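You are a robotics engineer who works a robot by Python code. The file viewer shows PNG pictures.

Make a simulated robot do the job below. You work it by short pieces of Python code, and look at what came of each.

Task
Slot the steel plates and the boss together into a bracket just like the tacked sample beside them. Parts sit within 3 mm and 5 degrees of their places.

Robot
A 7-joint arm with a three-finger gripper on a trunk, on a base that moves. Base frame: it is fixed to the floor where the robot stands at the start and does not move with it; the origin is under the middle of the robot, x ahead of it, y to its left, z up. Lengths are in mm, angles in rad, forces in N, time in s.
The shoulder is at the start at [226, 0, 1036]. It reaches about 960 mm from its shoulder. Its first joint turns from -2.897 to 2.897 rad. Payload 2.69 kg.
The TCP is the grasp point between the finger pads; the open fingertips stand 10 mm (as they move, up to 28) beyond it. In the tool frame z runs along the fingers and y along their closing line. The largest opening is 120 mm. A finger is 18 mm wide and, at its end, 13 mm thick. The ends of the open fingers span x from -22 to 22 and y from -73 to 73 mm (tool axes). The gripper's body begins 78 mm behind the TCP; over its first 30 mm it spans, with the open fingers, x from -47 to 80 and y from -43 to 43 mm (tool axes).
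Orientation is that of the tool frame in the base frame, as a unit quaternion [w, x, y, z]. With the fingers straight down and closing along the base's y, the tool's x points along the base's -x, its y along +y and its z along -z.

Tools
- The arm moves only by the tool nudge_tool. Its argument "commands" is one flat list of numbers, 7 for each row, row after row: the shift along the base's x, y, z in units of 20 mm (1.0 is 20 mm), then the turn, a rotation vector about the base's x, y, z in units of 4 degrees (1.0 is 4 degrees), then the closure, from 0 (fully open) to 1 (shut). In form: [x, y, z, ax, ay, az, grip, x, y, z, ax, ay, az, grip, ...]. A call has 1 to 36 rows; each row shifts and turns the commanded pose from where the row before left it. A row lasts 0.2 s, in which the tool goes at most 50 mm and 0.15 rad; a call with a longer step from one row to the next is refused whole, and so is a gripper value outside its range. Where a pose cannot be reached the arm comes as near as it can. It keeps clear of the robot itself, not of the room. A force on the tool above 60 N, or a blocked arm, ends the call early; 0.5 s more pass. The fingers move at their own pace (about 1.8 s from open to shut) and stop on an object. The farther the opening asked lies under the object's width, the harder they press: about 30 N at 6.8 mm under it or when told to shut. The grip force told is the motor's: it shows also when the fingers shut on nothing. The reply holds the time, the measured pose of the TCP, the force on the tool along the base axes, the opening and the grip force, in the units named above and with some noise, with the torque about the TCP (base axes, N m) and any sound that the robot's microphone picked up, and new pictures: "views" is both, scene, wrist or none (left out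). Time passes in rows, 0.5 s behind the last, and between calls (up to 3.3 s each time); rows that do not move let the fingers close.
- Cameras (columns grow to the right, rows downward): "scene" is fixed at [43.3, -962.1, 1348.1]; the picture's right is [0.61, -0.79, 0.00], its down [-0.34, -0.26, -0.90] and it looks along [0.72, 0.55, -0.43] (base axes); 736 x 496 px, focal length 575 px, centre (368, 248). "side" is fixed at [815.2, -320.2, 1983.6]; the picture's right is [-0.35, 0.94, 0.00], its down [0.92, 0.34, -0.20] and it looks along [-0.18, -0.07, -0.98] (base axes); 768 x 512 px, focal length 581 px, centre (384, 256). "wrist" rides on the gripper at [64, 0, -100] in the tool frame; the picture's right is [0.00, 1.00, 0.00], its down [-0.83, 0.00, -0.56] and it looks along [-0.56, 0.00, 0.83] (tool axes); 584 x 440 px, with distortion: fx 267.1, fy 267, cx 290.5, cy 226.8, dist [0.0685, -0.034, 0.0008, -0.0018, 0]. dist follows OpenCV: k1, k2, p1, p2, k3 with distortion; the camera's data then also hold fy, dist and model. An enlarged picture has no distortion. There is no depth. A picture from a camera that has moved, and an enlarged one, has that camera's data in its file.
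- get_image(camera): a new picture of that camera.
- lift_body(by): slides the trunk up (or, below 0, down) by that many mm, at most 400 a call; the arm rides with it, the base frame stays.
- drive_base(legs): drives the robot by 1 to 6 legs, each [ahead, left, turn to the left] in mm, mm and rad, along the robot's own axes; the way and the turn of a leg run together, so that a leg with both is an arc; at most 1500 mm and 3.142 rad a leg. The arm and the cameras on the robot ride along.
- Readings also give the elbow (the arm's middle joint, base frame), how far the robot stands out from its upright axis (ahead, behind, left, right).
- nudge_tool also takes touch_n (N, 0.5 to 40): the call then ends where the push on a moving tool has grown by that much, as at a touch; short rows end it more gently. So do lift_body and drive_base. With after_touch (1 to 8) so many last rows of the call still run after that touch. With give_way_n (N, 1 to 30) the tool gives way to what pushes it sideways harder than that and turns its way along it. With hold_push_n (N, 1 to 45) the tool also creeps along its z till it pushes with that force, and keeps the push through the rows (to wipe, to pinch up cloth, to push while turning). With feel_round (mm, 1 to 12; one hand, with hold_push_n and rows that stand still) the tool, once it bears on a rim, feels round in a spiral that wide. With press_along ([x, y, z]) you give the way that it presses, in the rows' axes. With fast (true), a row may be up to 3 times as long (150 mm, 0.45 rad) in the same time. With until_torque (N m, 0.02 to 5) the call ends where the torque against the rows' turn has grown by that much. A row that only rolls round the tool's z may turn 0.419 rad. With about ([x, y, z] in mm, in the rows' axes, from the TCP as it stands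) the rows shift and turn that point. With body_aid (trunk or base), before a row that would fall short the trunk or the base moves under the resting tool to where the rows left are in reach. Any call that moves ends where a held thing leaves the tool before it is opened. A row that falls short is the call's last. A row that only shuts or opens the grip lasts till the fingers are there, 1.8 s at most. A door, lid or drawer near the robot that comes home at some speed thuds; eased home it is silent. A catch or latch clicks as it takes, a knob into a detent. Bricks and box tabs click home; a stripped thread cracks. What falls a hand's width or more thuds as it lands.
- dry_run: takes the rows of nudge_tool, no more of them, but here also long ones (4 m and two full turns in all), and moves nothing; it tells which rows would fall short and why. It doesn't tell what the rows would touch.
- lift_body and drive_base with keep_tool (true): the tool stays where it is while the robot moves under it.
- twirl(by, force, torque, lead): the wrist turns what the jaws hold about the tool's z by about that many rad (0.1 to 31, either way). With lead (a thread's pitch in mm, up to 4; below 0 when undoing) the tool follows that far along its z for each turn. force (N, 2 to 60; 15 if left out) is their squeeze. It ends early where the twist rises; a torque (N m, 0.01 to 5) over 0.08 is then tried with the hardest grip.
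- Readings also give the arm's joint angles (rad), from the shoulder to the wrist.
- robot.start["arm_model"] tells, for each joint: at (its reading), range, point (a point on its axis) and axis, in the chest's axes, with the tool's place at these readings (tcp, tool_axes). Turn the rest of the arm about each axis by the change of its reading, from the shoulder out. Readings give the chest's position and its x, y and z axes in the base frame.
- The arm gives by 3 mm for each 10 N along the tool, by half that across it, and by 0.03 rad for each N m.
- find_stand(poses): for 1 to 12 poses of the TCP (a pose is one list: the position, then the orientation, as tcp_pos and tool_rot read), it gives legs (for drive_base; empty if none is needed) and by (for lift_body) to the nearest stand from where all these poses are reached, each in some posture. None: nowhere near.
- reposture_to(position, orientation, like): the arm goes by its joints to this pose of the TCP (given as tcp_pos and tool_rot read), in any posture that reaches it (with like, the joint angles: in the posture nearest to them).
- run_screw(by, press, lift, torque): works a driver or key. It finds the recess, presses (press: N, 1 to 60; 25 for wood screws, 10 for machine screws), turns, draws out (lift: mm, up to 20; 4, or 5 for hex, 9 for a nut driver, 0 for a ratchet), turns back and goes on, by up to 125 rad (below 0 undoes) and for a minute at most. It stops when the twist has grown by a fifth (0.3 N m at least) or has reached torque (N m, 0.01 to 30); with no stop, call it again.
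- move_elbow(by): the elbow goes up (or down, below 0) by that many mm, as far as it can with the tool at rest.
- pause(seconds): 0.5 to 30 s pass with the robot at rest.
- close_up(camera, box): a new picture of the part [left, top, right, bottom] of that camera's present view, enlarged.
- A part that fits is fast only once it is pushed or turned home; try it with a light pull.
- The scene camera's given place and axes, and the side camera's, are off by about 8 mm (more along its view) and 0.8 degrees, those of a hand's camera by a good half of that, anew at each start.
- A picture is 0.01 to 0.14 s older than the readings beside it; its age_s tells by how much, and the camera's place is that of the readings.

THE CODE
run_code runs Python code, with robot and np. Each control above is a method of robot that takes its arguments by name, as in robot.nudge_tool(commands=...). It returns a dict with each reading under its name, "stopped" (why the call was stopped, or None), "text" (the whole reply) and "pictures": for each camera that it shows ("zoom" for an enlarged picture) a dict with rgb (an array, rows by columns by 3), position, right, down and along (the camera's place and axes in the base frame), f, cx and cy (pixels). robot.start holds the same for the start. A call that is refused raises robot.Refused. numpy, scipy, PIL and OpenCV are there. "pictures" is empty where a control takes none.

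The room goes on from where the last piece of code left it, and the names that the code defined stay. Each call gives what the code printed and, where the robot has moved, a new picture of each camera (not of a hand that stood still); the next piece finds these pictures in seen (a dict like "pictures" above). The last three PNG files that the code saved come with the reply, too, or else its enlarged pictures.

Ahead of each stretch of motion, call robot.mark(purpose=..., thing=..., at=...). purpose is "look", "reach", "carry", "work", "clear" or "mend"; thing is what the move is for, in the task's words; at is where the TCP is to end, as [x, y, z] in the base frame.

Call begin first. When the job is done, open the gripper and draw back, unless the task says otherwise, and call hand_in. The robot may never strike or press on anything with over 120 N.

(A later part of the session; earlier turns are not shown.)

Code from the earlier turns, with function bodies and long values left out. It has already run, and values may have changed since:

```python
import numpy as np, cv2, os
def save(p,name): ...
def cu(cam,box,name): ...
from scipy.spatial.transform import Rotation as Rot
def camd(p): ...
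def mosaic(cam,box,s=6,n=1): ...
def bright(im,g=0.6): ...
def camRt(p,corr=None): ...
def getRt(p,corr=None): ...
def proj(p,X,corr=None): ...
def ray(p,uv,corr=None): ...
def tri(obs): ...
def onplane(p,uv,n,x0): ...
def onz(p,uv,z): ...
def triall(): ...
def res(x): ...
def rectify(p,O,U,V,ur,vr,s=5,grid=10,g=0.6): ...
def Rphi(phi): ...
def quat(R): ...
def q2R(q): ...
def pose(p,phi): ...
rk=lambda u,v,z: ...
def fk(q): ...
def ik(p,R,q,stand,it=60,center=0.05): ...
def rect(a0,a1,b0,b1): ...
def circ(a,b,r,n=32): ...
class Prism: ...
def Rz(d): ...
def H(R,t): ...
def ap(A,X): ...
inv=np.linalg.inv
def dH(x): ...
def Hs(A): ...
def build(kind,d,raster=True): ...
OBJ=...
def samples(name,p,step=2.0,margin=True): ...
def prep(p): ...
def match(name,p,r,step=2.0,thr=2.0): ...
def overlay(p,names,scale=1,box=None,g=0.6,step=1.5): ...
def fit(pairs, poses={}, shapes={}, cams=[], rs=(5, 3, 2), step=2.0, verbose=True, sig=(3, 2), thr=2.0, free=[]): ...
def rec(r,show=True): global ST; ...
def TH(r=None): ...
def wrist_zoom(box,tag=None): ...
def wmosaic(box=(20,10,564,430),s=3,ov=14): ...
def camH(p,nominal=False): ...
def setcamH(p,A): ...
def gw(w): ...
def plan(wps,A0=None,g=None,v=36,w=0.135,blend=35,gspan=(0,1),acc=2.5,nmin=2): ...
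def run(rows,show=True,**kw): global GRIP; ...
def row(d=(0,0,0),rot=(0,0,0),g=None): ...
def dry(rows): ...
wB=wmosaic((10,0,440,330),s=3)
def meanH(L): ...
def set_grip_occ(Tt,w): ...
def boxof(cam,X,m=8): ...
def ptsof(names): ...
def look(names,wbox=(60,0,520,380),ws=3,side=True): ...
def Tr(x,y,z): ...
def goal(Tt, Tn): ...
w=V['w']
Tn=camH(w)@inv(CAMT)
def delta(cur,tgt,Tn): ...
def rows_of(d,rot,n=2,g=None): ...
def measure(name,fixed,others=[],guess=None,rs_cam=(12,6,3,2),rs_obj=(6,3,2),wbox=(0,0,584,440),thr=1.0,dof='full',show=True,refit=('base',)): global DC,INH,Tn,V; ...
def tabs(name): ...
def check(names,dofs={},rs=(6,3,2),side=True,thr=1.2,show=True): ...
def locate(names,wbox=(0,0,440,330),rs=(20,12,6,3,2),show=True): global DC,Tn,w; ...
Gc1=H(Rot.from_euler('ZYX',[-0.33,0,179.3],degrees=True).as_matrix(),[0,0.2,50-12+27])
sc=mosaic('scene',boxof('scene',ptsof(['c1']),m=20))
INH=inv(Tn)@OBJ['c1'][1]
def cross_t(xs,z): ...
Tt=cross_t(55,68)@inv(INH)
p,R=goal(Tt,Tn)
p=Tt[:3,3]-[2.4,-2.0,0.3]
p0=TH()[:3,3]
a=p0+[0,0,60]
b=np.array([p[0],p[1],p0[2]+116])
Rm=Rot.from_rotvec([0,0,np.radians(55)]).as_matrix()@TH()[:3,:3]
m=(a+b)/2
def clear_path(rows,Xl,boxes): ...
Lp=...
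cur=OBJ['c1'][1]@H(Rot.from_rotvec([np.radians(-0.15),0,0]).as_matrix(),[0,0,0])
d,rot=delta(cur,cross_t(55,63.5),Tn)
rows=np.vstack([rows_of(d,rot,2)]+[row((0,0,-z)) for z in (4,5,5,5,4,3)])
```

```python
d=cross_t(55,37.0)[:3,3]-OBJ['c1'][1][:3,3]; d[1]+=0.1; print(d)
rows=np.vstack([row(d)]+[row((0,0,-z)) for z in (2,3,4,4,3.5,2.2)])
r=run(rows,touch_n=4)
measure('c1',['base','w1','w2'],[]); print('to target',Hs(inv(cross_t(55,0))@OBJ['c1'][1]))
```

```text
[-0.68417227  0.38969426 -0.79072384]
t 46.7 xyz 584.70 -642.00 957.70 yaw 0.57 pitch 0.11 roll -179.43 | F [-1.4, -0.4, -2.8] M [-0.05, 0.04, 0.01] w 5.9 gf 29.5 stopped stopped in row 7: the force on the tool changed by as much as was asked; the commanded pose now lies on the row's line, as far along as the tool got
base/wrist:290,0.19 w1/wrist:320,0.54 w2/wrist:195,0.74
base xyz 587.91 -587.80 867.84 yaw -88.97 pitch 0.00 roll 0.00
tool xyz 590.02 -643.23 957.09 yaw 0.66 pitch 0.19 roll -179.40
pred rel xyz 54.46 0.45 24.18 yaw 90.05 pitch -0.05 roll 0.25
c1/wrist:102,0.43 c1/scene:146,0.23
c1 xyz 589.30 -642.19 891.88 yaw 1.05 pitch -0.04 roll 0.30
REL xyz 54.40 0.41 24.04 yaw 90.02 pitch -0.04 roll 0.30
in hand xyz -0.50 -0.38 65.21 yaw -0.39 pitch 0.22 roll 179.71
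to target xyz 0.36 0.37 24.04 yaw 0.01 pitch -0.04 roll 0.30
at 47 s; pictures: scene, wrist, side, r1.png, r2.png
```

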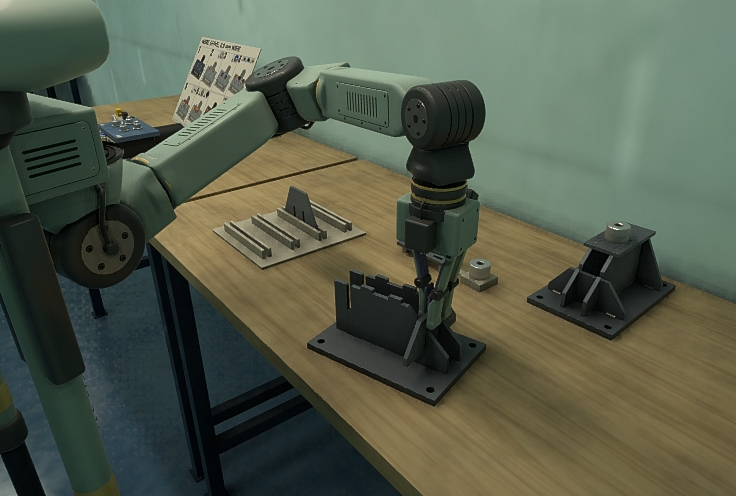

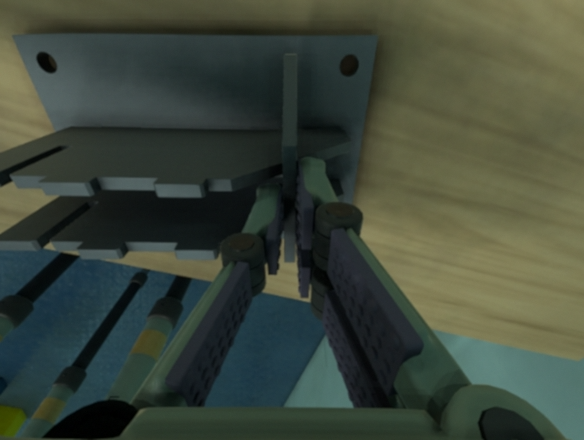

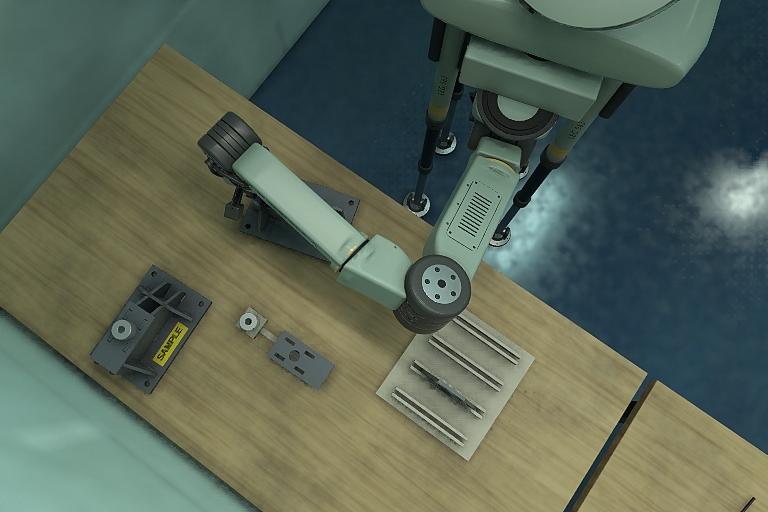

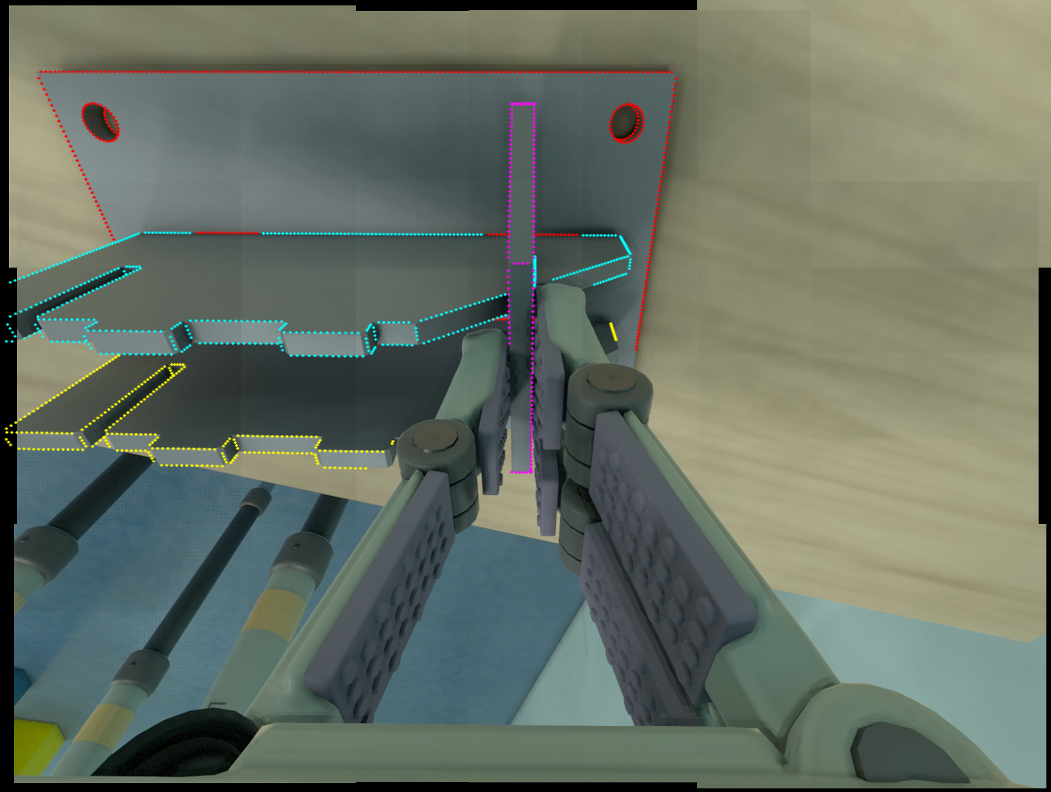

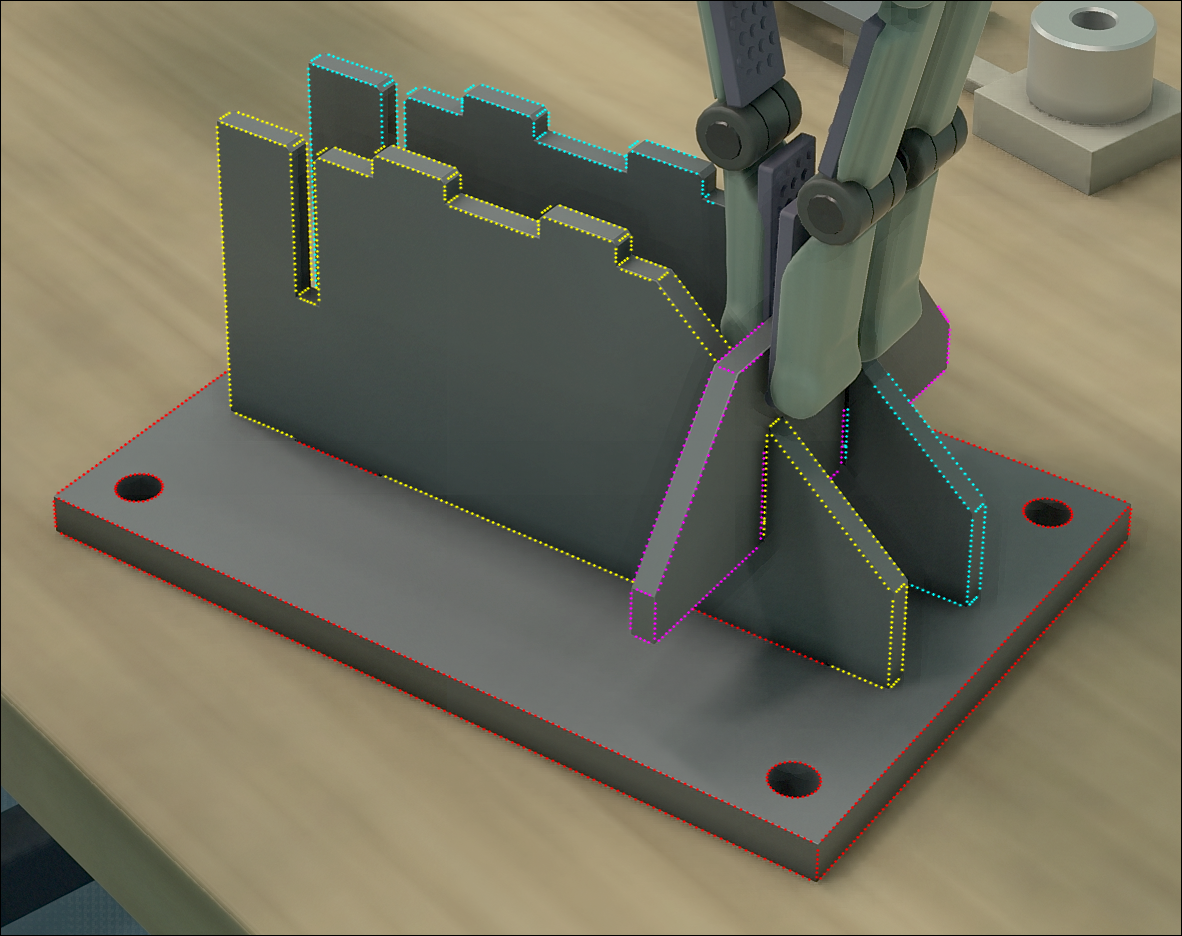

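```python
rows=np.vstack([row((-0.5,-0.2,0)),row((0,0,-1)),row((0,0,-1.7)),row((0,0,-1.8)),row((0,0,-1.3))])
r=run(rows,touch_n=8)
measure('c1',['base','w1','w2'],[]); print('to target',Hs(inv(cross_t(55,0))@OBJ['c1'][1]))
```

```text
t 48.0 xyz 586.10 -641.20 952.70 yaw 0.57 pitch 0.11 roll -179.43 | F [0.3, 0.2, -2.3] M [-0.01, 0.03, 0.0] w 5.9 gf 29.5 stopped None
base/wrist:289,0.20 w1/wrist:297,0.49 w2/wrist:156,0.77
base xyz 587.91 -587.80 867.84 yaw -88.97 pitch 0.00 roll 0.00
tool xyz 590.17 -643.79 951.61 yaw 0.65 pitch 0.15 roll -179.39
pred rel xyz 54.94 0.59 18.57 yaw 90.01 pitch -0.07 roll 0.32
c1/wrist:101,0.45 c1/scene:140,0.23
c1 xyz 589.48 -642.66 886.56 yaw 1.02 pitch -0.03 roll 0.41
REL xyz 54.88 0.59 18.72 yaw 89.99 pitch -0.03 roll 0.41
in hand xyz -0.50 -0.44 65.06 yaw -0.37 pitch 0.18 roll 179.80
to target xyz 0.53 -0.11 18.72 yaw -0.02 pitch -0.03 roll 0.41
at 48 s; pictures: scene, wrist, side, r1.png, r2.png
```

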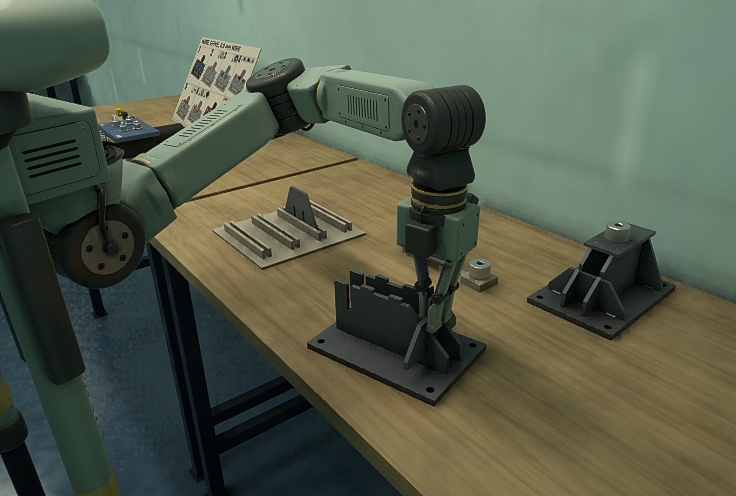

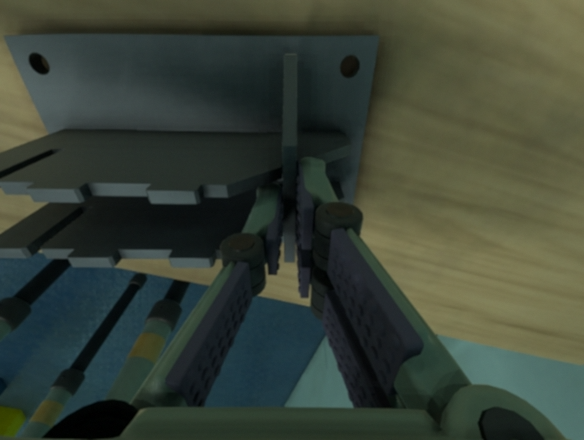

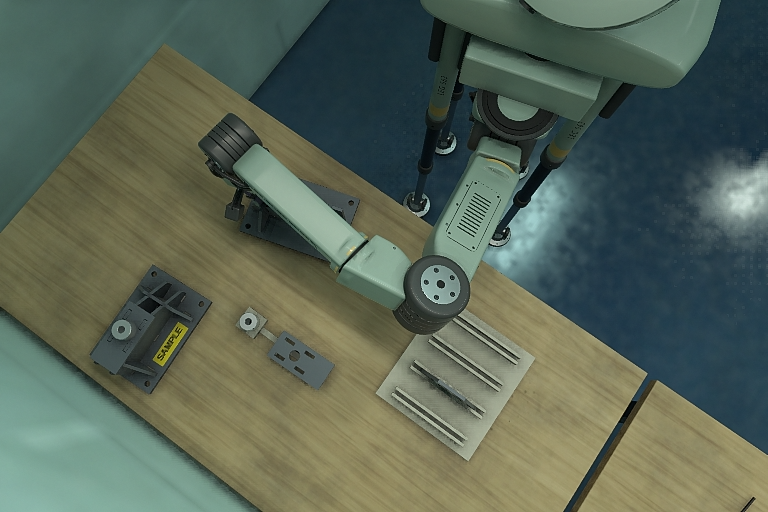

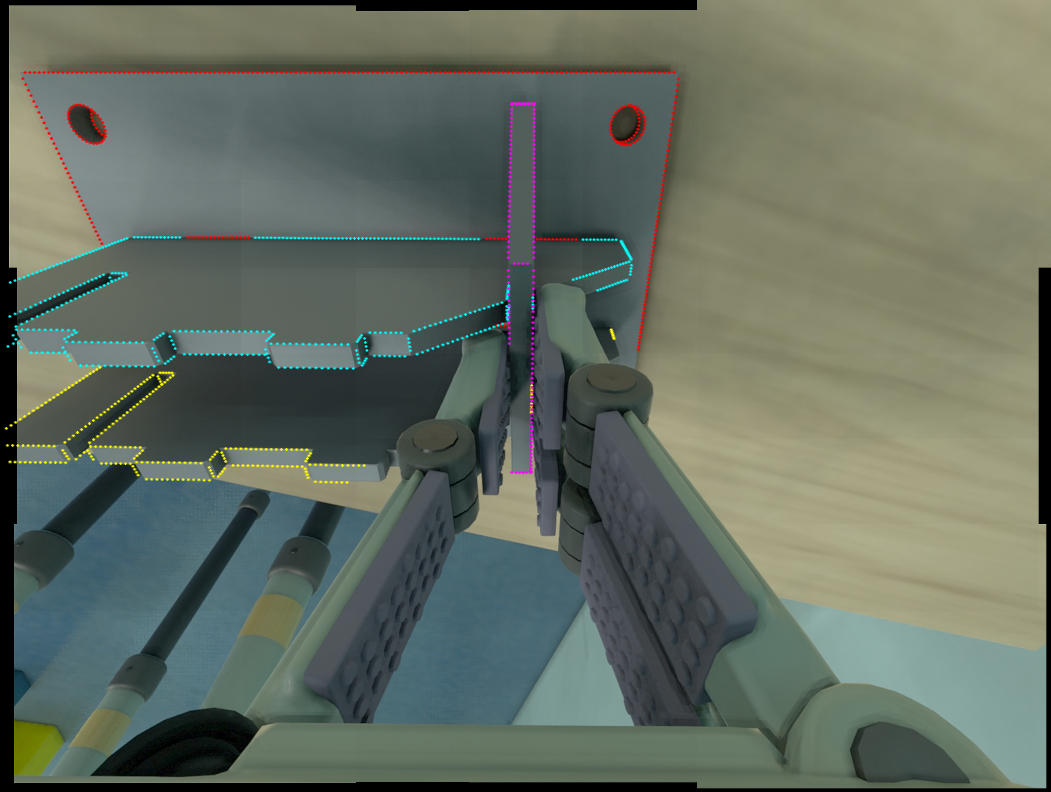

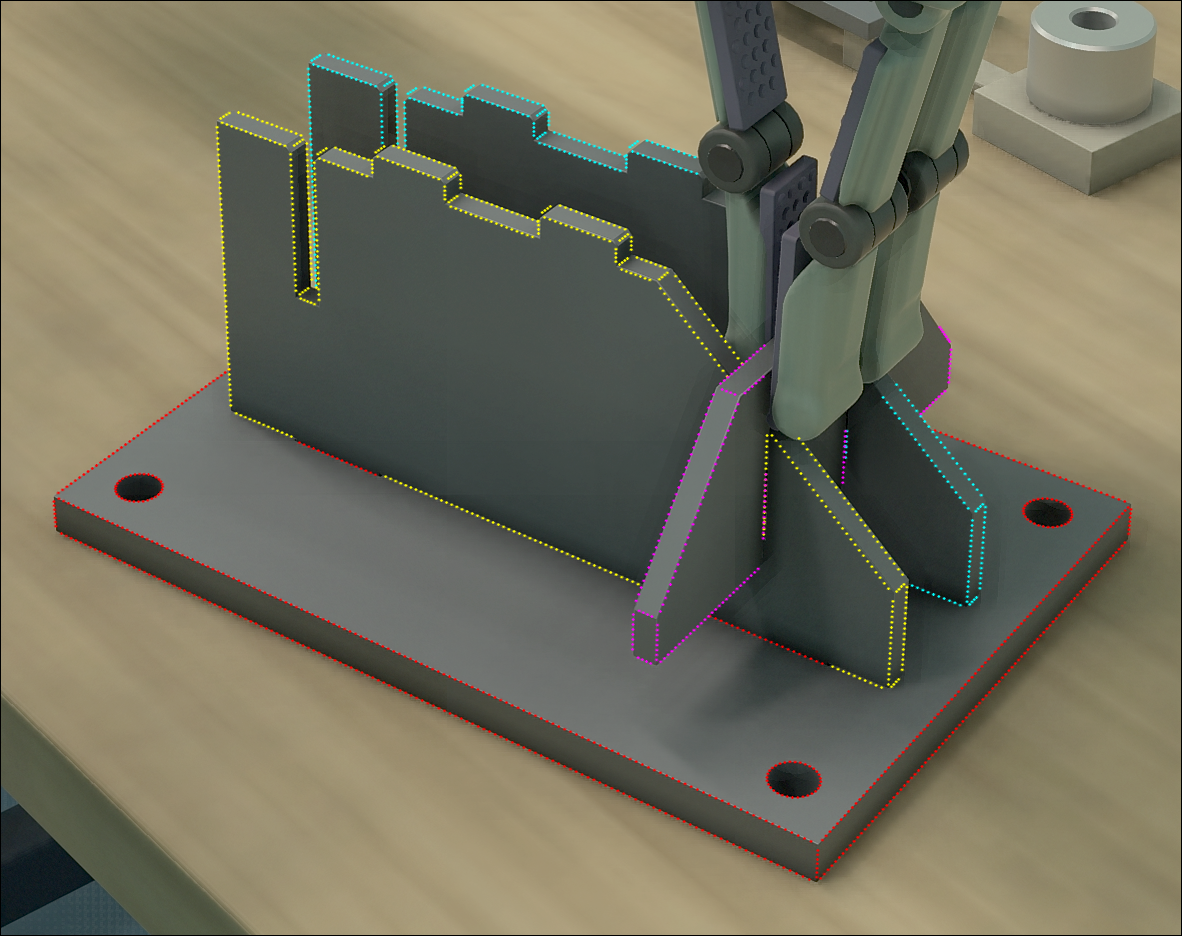

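```python
robot.mark(purpose='clear',thing='low cross plate',at=[float(x) for x in TH()[:3,3]])
r=run(row(g=gw(14))); print(r['text'].split('joint')[0]); print([k for k in r if 'sound' in k.lower()])
OBJ['c1'][1]=cross_t(55,0.15)@Tr(0.3,0,0); set_grip_occ(Tn,14)
U=check(['base','w1','w2','c1'],side=False,dofs={'w1':'full','w2':'full','c1':'full'})
```

```text
t 48.6 xyz 586.10 -641.30 952.80 yaw 0.57 pitch -0.00 roll -179.43 | F [0.7, 0.6, -0.2] M [-0.01, 0.01, 0.04] w 13.8 gf 0.1 stopped None
time: 48.6
tcp_pos: [586.1, -641.3, 952.8]
tool_rot: [-0.005, 1.0, 0.005, 0.0]
contact_force: [0.7, 0.6, -0.2]
mean force: [0.0, 0.28, -0.75]
moment: [-0.01, 0.01, 0.04]
width: 13.8
grip_force: 0.1

[]
base/scene:533,0.17 w1/scene:221,0.16 w2/scene:434,0.24 c1/scene:136,0.20
base xyz 587.91 -587.80 867.84 yaw -88.97 pitch 0.00 roll 0.00
w1 xyz 605.45 -587.19 867.89 yaw -88.99 pitch 0.01 roll 0.13
w2 xyz 571.12 -587.97 868.14 yaw -88.95 pitch 0.01 roll 0.16
c1 xyz 590.04 -641.90 867.47 yaw 1.06 pitch 0.10 roll 0.06
rel w1 xyz -0.30 17.55 0.05 yaw -0.02 pitch 0.01 roll 0.13
rel w2 xyz -0.13 -16.79 0.30 yaw 0.02 pitch 0.01 roll 0.16
rel c1 xyz 54.13 1.16 -0.37 yaw 90.03 pitch 0.10 roll 0.06
at 49 s; pictures: scene, wrist, side, r2.png
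```

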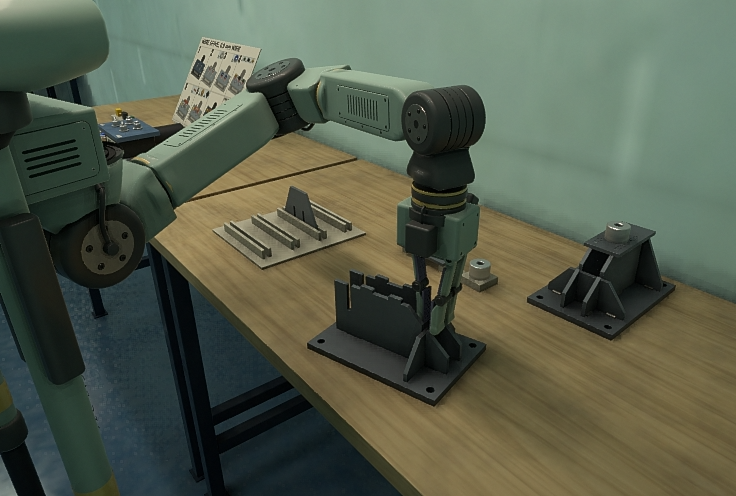

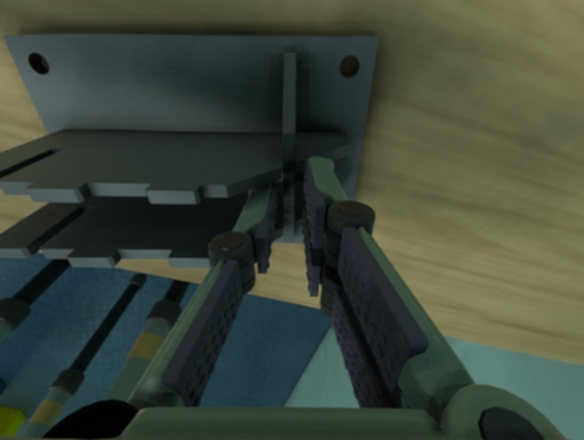

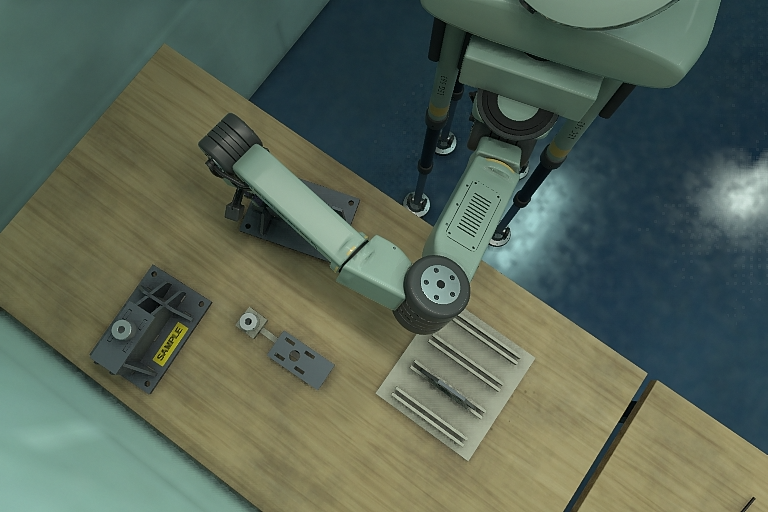

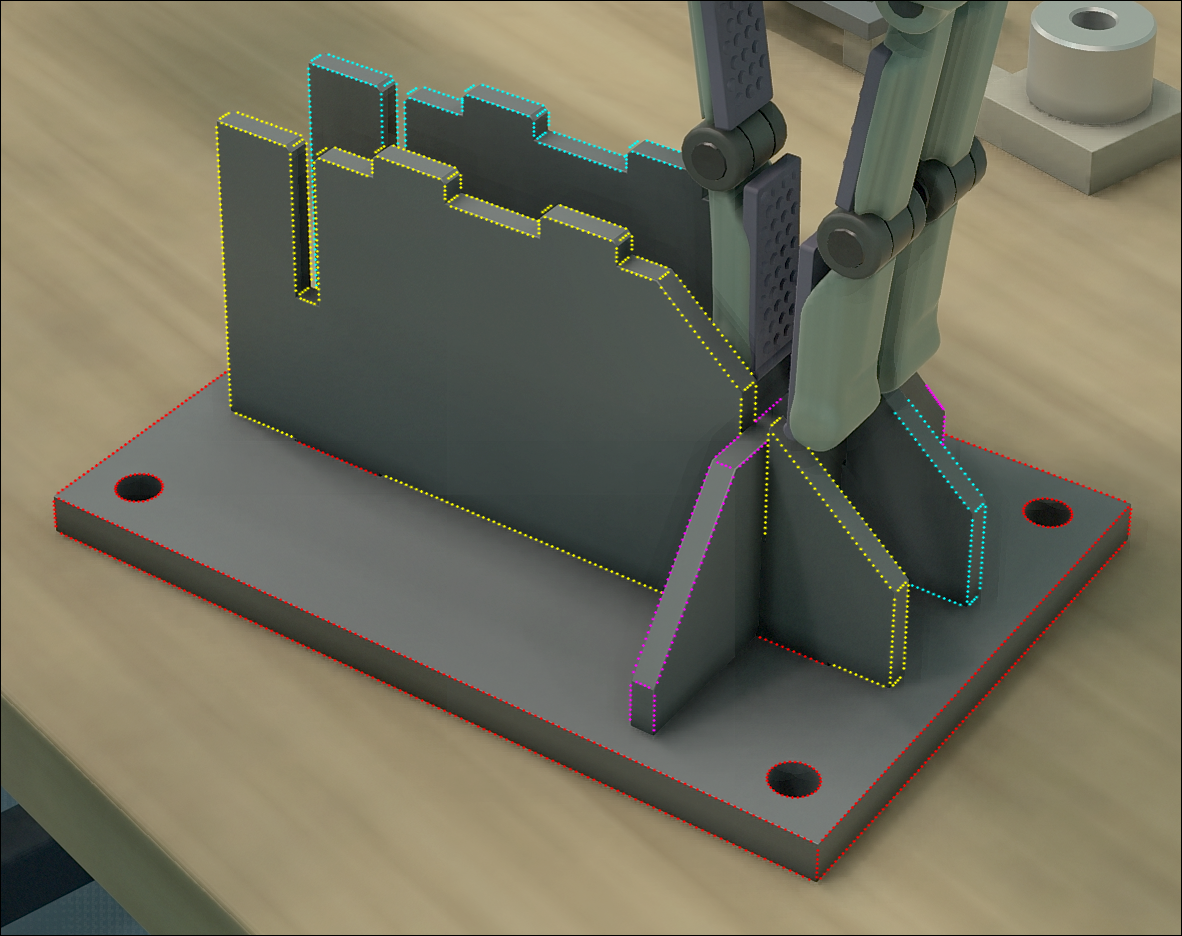

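```python
BIAS_c=Tn[:3,3]-TH()[:3,3]; print(BIAS_c)
OBJ['c1'][1]=cross_t(55,0.15)
p0=TH()[:3,3]
Gc2=H(Rot.from_euler('ZYX',[-0.33,0,179.4],degrees=True).as_matrix(),[0,0.0,80-11.5+27])
Tt=OBJ['c2'][1]@inv(Gc2); print(Hs(Tt)); p,R=goal(Tt,Tn); p=Tt[:3,3]-[1.8,0.9,-0.3]
rows=plan([(p0+[0,0,66],None),(np.r_[p[:2],1012],R),(p,R)],g=gw(30),blend=[20,28],v=38,gspan=(0.25,0.8)); dry(rows)
robot.mark(purpose='reach',thing='tall cross plate in the rack',at=[float(x) for x in p])
r=run(rows)
DC=inv(camH(wB,True))@camH(wB)
locate(['rack','c2'],wbox=(0,0,584,380),rs=(30,20,12,6,3,2))
print('c2 in tool',Hs(inv(Tn)@OBJ['c2'][1]))
U=check(['base','w1','w2','c1'])
```

```text
[ 4.07082981 -2.48998654 -1.18829888]
xyz 805.75 -202.73 959.34 yaw 74.56 pitch -0.06 roll -179.55
18 rows: every row is in reach
t 52.7 xyz 802.10 -205.00 958.50 yaw 74.40 pitch -0.07 roll -179.91 | F [0.3, 0.4, 0.1] M [0.03, -0.03, -0.03] w 29.6 gf 0.1 stopped None
rack/wrist:1567,0.58 c2/wrist:143,0.44
tool xyz 802.60 -203.69 959.28 yaw 74.40 pitch -0.03 roll -179.87 bias [0.5  1.31 0.78]
c2 in tool xyz 1.80 2.24 95.43 yaw -0.49 pitch 0.02 roll 179.72
base/scene:532,0.15 base/side:754,0.19 w1/scene:336,0.21 w1/side:481,0.22 w2/scene:437,0.28 w2/side:481,0.26 c1/scene:190,0.18 c1/side:234,0.16
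base xyz 587.90 -587.79 867.84 yaw -88.96 pitch 0.00 roll 0.00
w1 xyz 605.25 -587.26 867.96 yaw -88.98 pitch -0.02 roll 0.05
w2 xyz 571.18 -587.87 868.01 yaw -88.94 pitch -0.01 roll 0.04
c1 xyz 589.40 -642.32 868.01 yaw 1.05 pitch 0.11 roll 0.03
rel w1 xyz -0.21 17.36 0.11 yaw -0.02 pitch -0.02 roll 0.05
rel w2 xyz -0.22 -16.71 0.17 yaw 0.02 pitch -0.01 roll 0.04
rel c1 xyz 54.55 0.52 0.17 yaw 90.01 pitch 0.11 roll 0.03
at 53 s; pictures: scene, wrist, side, r1.png, r2.png, r3.png
```

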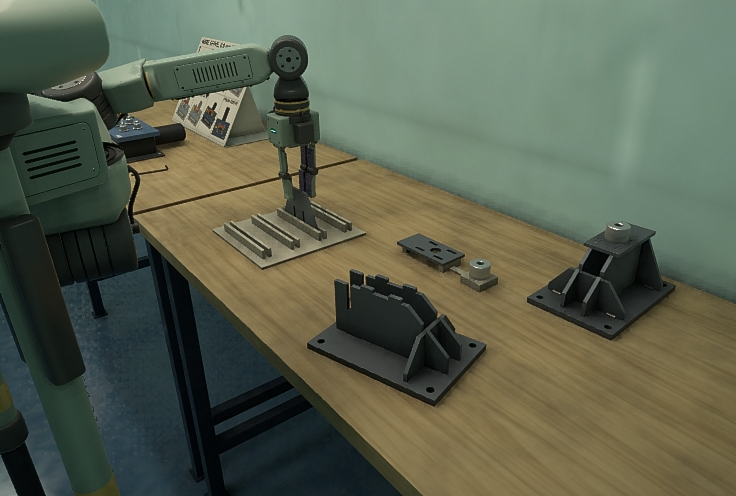

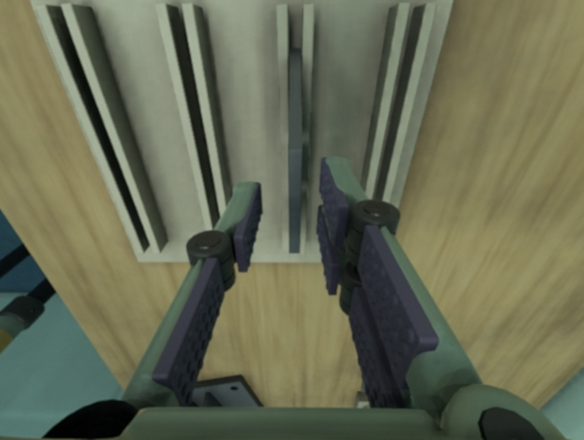

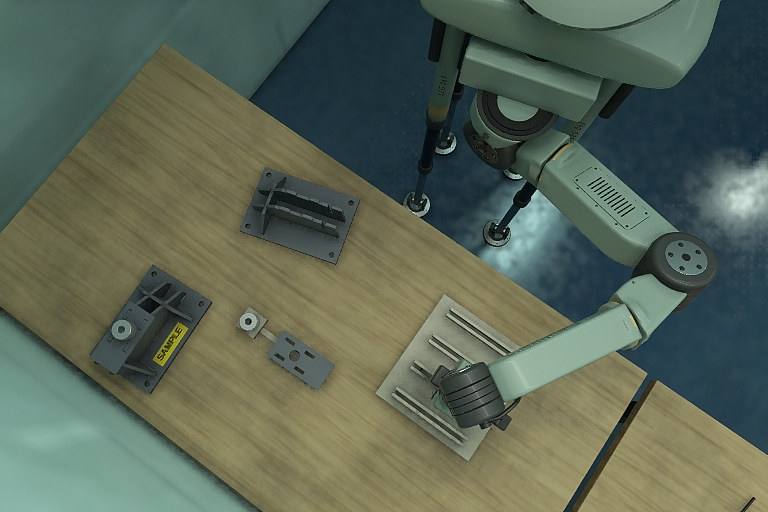

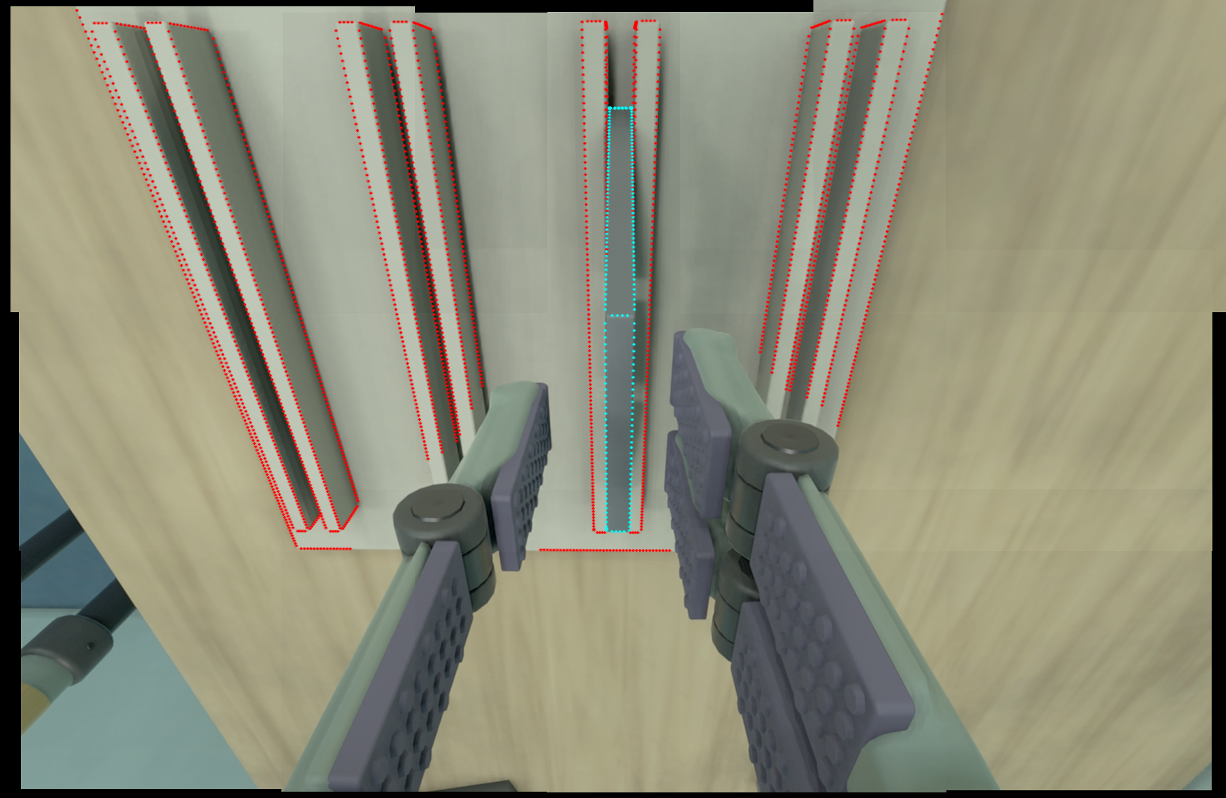

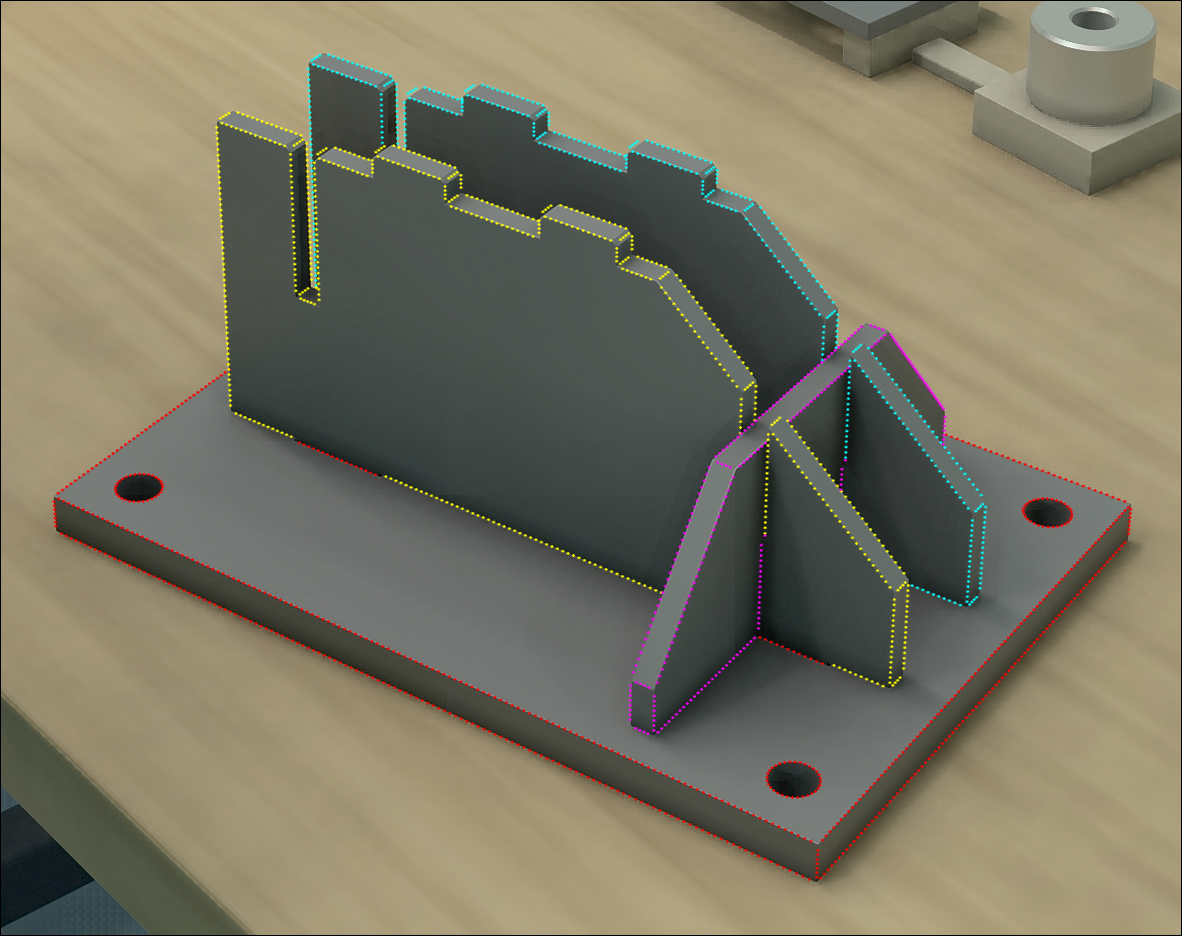

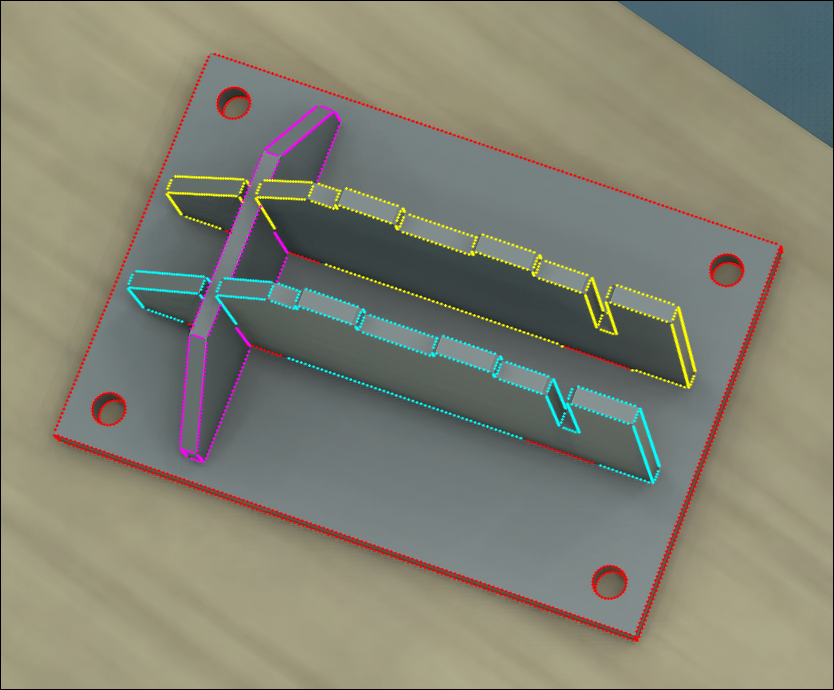

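```python
Gc2=H(Rot.from_euler('ZYX',[-0.33,0,179.55],degrees=True).as_matrix(),[0,-0.1,80-11.5+27])
d,rot=delta(Tn,OBJ['c2'][1]@inv(Gc2),Tn); print(d,rot)
r=run(np.vstack([row(d,rot,g=gw(18)),row(g=1.0)]))
locate(['rack'],wbox=(100,0,480,380),rs=(12,6,3,2))
sc=mosaic('scene',boxof('scene',ptsof(['c2']),m=20))
fit([('c2',w),('c2',sc)],poses={'c2':'full'},rs=(8,4,2)); INH=inv(Tn)@OBJ['c2'][1]; print('in hand',Hs(INH))
save(overlay(w,['rack','c2'],0.7),'r1.png'); save(overlay(sc,['c2'],1.5),'r2.png')
```

```text
[3.00668641 0.9907968  0.06350009] [0.0670843  0.16006419 0.16146428]
t 53.7 xyz 804.40 -203.40 959.20 yaw 74.89 pitch -0.05 roll -179.18 | F [0.7, -0.1, -0.3] M [0.0, -0.03, 0.0] w 5.8 gf 30.2 stopped None
rack/wrist:1526,0.63
tool xyz 806.43 -202.03 959.06 yaw 74.89 pitch 0.08 roll -179.10 bias [ 2.03  1.37 -0.14]
c2/wrist:306,0.59 c2/scene:155,0.09
c2 xyz 805.37 -202.10 863.77 yaw 75.12 pitch -0.12 roll 0.06
in hand xyz -0.23 0.48 95.29 yaw -0.23 pitch 0.19 roll 179.16
at 54 s; pictures: scene, wrist, side, r1.png, r2.png
```

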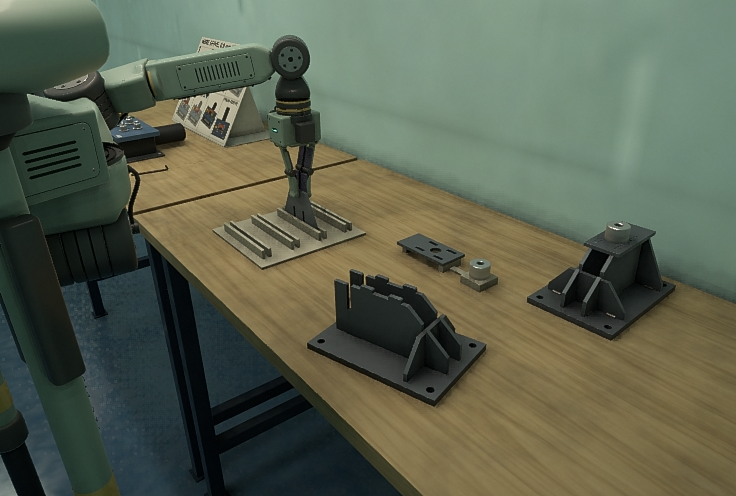

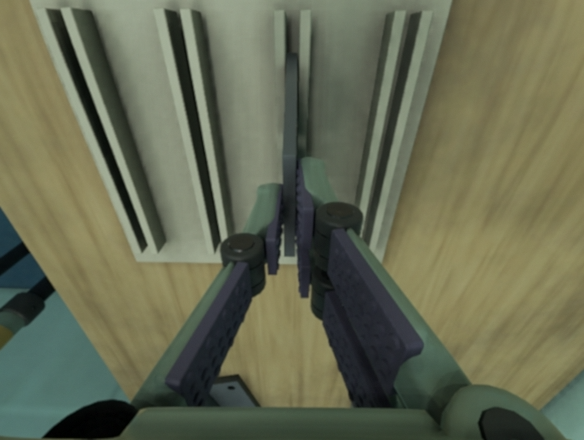

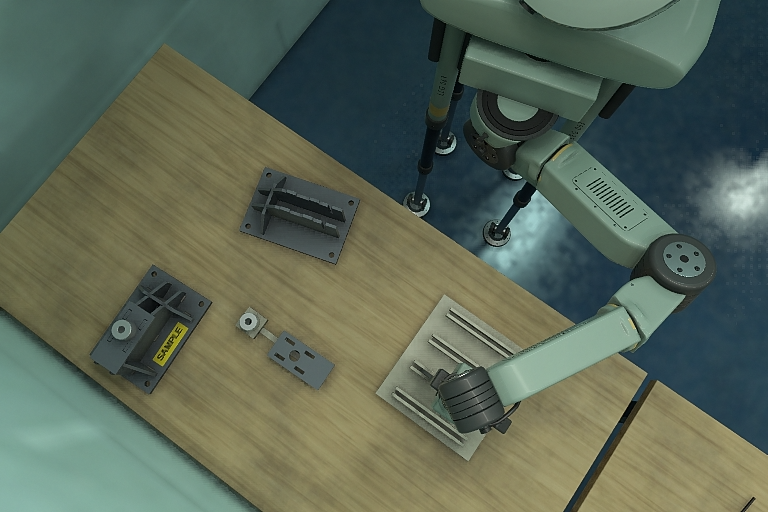

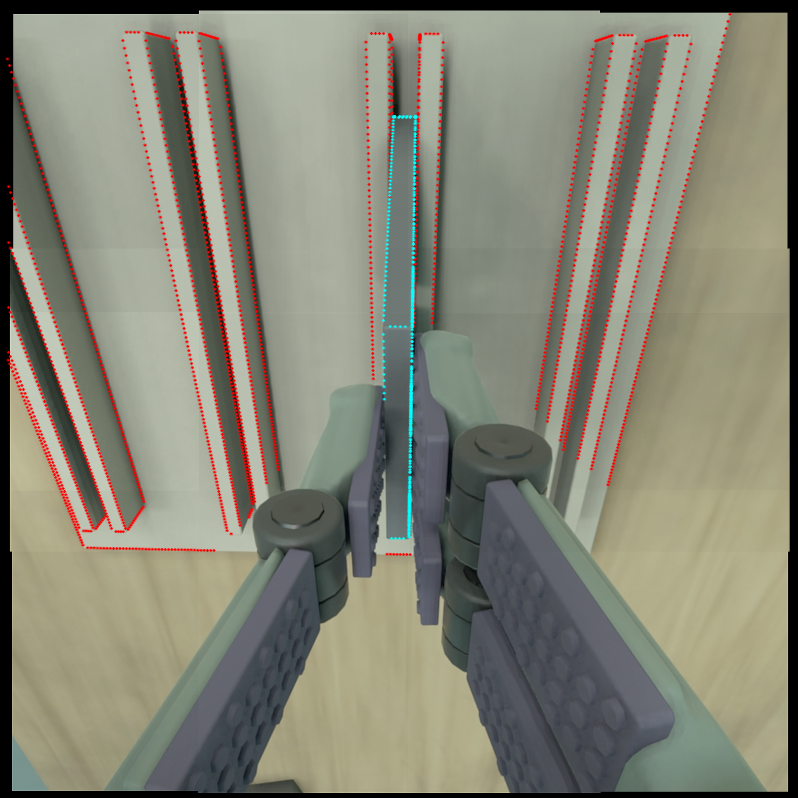

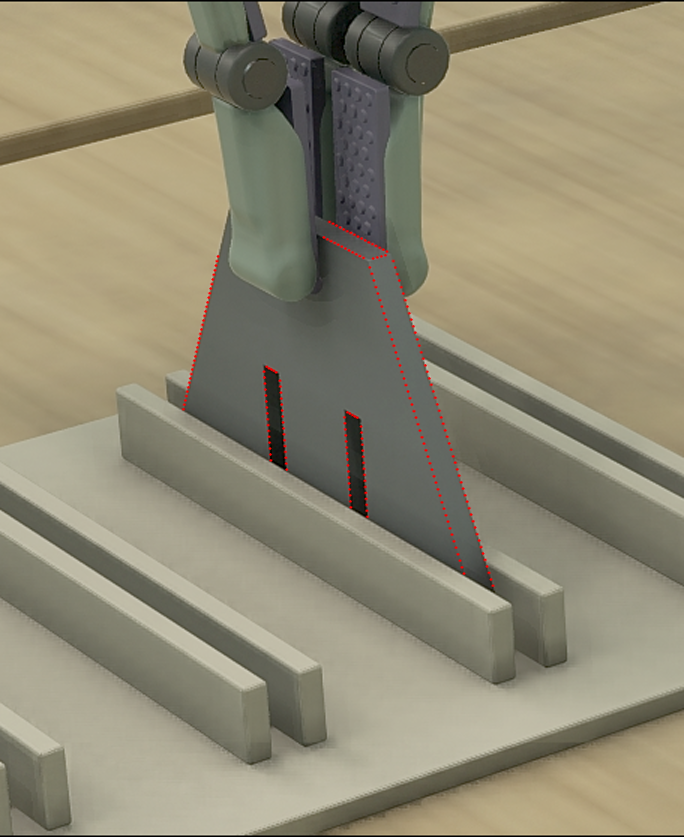

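```python
Tt=cross_t(-65,88)@inv(INH); p,R=goal(Tt,Tn); p=Tt[:3,3]-[3.8,-1.5,0.0]; p0=TH()[:3,3]; print(Hs(Tt),p)
a=p0+[0,0,60]; b=np.array([p[0],p[1],p0[2]+116])
Rm=Rot.from_rotvec([0,0,np.radians(-42)]).as_matrix()@TH()[:3,:3]
m=(a+b)/2; m[2]=b[2]
rows=plan([(a,None),(m,Rm),(b,R),(p,R)],blend=[22,60,14],v=38,w=0.14); dry(rows)
Lp=clear_path(rows,np.c_[np.linspace(-62,62,63),np.zeros(63),np.zeros(63)],(('w1',[-90,-3,0],[30,3,80]),('w2',[-90,-3,0],[30,3,80]))); print(Lp)
assert len(rows)<=36 and min(min(l[1:]) for l in Lp)>6
robot.mark(purpose='carry',thing='tall cross plate',at=[float(x) for x in (p-[0,0,74])])
r=run(rows)
OBJ['c2'][1]=Tt@INH
measure('c2',['base','w1','w2','c1'],[],guess=Tt,rs_cam=(30,20,12,6,3,2)); print('to target',Hs(inv(cross_t(-65,0))@OBJ['c2'][1]))
```

```text
xyz 587.57 -523.47 1051.13 yaw 0.80 pitch 0.19 roll -179.16 [ 583.76940511 -521.96729847 1051.12843793]
15 rows: every row is in reach
[[871, 296, 318], [893, 296, 318], [926, 282, 305], [937, 245, 267], [948, 209, 230], [958, 174, 194], [968, 142, 160], [975, 112, 128], [979, 85, 96], [980, 63, 67], [980, 48, 44], [980, 35, 33], [980, 32, 32], [963, 15, 15], [956, 8, 8]]
t 57.1 xyz 585.70 -520.70 1050.40 yaw 0.69 pitch 0.23 roll -179.54 | F [0.5, 0.4, -3.3] M [0.02, 0.01, -0.02] w 5.8 gf 30.3 stopped None
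base/wrist:472,0.15 w1/wrist:336,0.31 w2/wrist:280,0.36 c1/wrist:191,0.32
base xyz 587.91 -587.80 867.84 yaw -88.97 pitch 0.00 roll 0.00
tool xyz 589.07 -522.63 1051.49 yaw 0.72 pitch 0.35 roll -179.49
pred rel xyz -65.52 1.52 88.36 yaw 89.92 pitch 0.16 roll -0.32
c2/wrist:141,0.53 c2/scene:194,0.38
c2 xyz 585.08 -522.81 956.02 yaw 1.18 pitch 1.98 roll -0.51
REL xyz -65.03 -1.66 88.17 yaw 90.15 pitch 1.98 roll -0.51
in hand xyz -3.40 0.99 95.49 yaw -0.44 pitch -1.63 roll 178.98
to target xyz -1.94 -0.21 88.17 yaw 0.15 pitch 1.98 roll -0.51
at 57 s; pictures: scene, wrist, side, r1.png, r2.png
```

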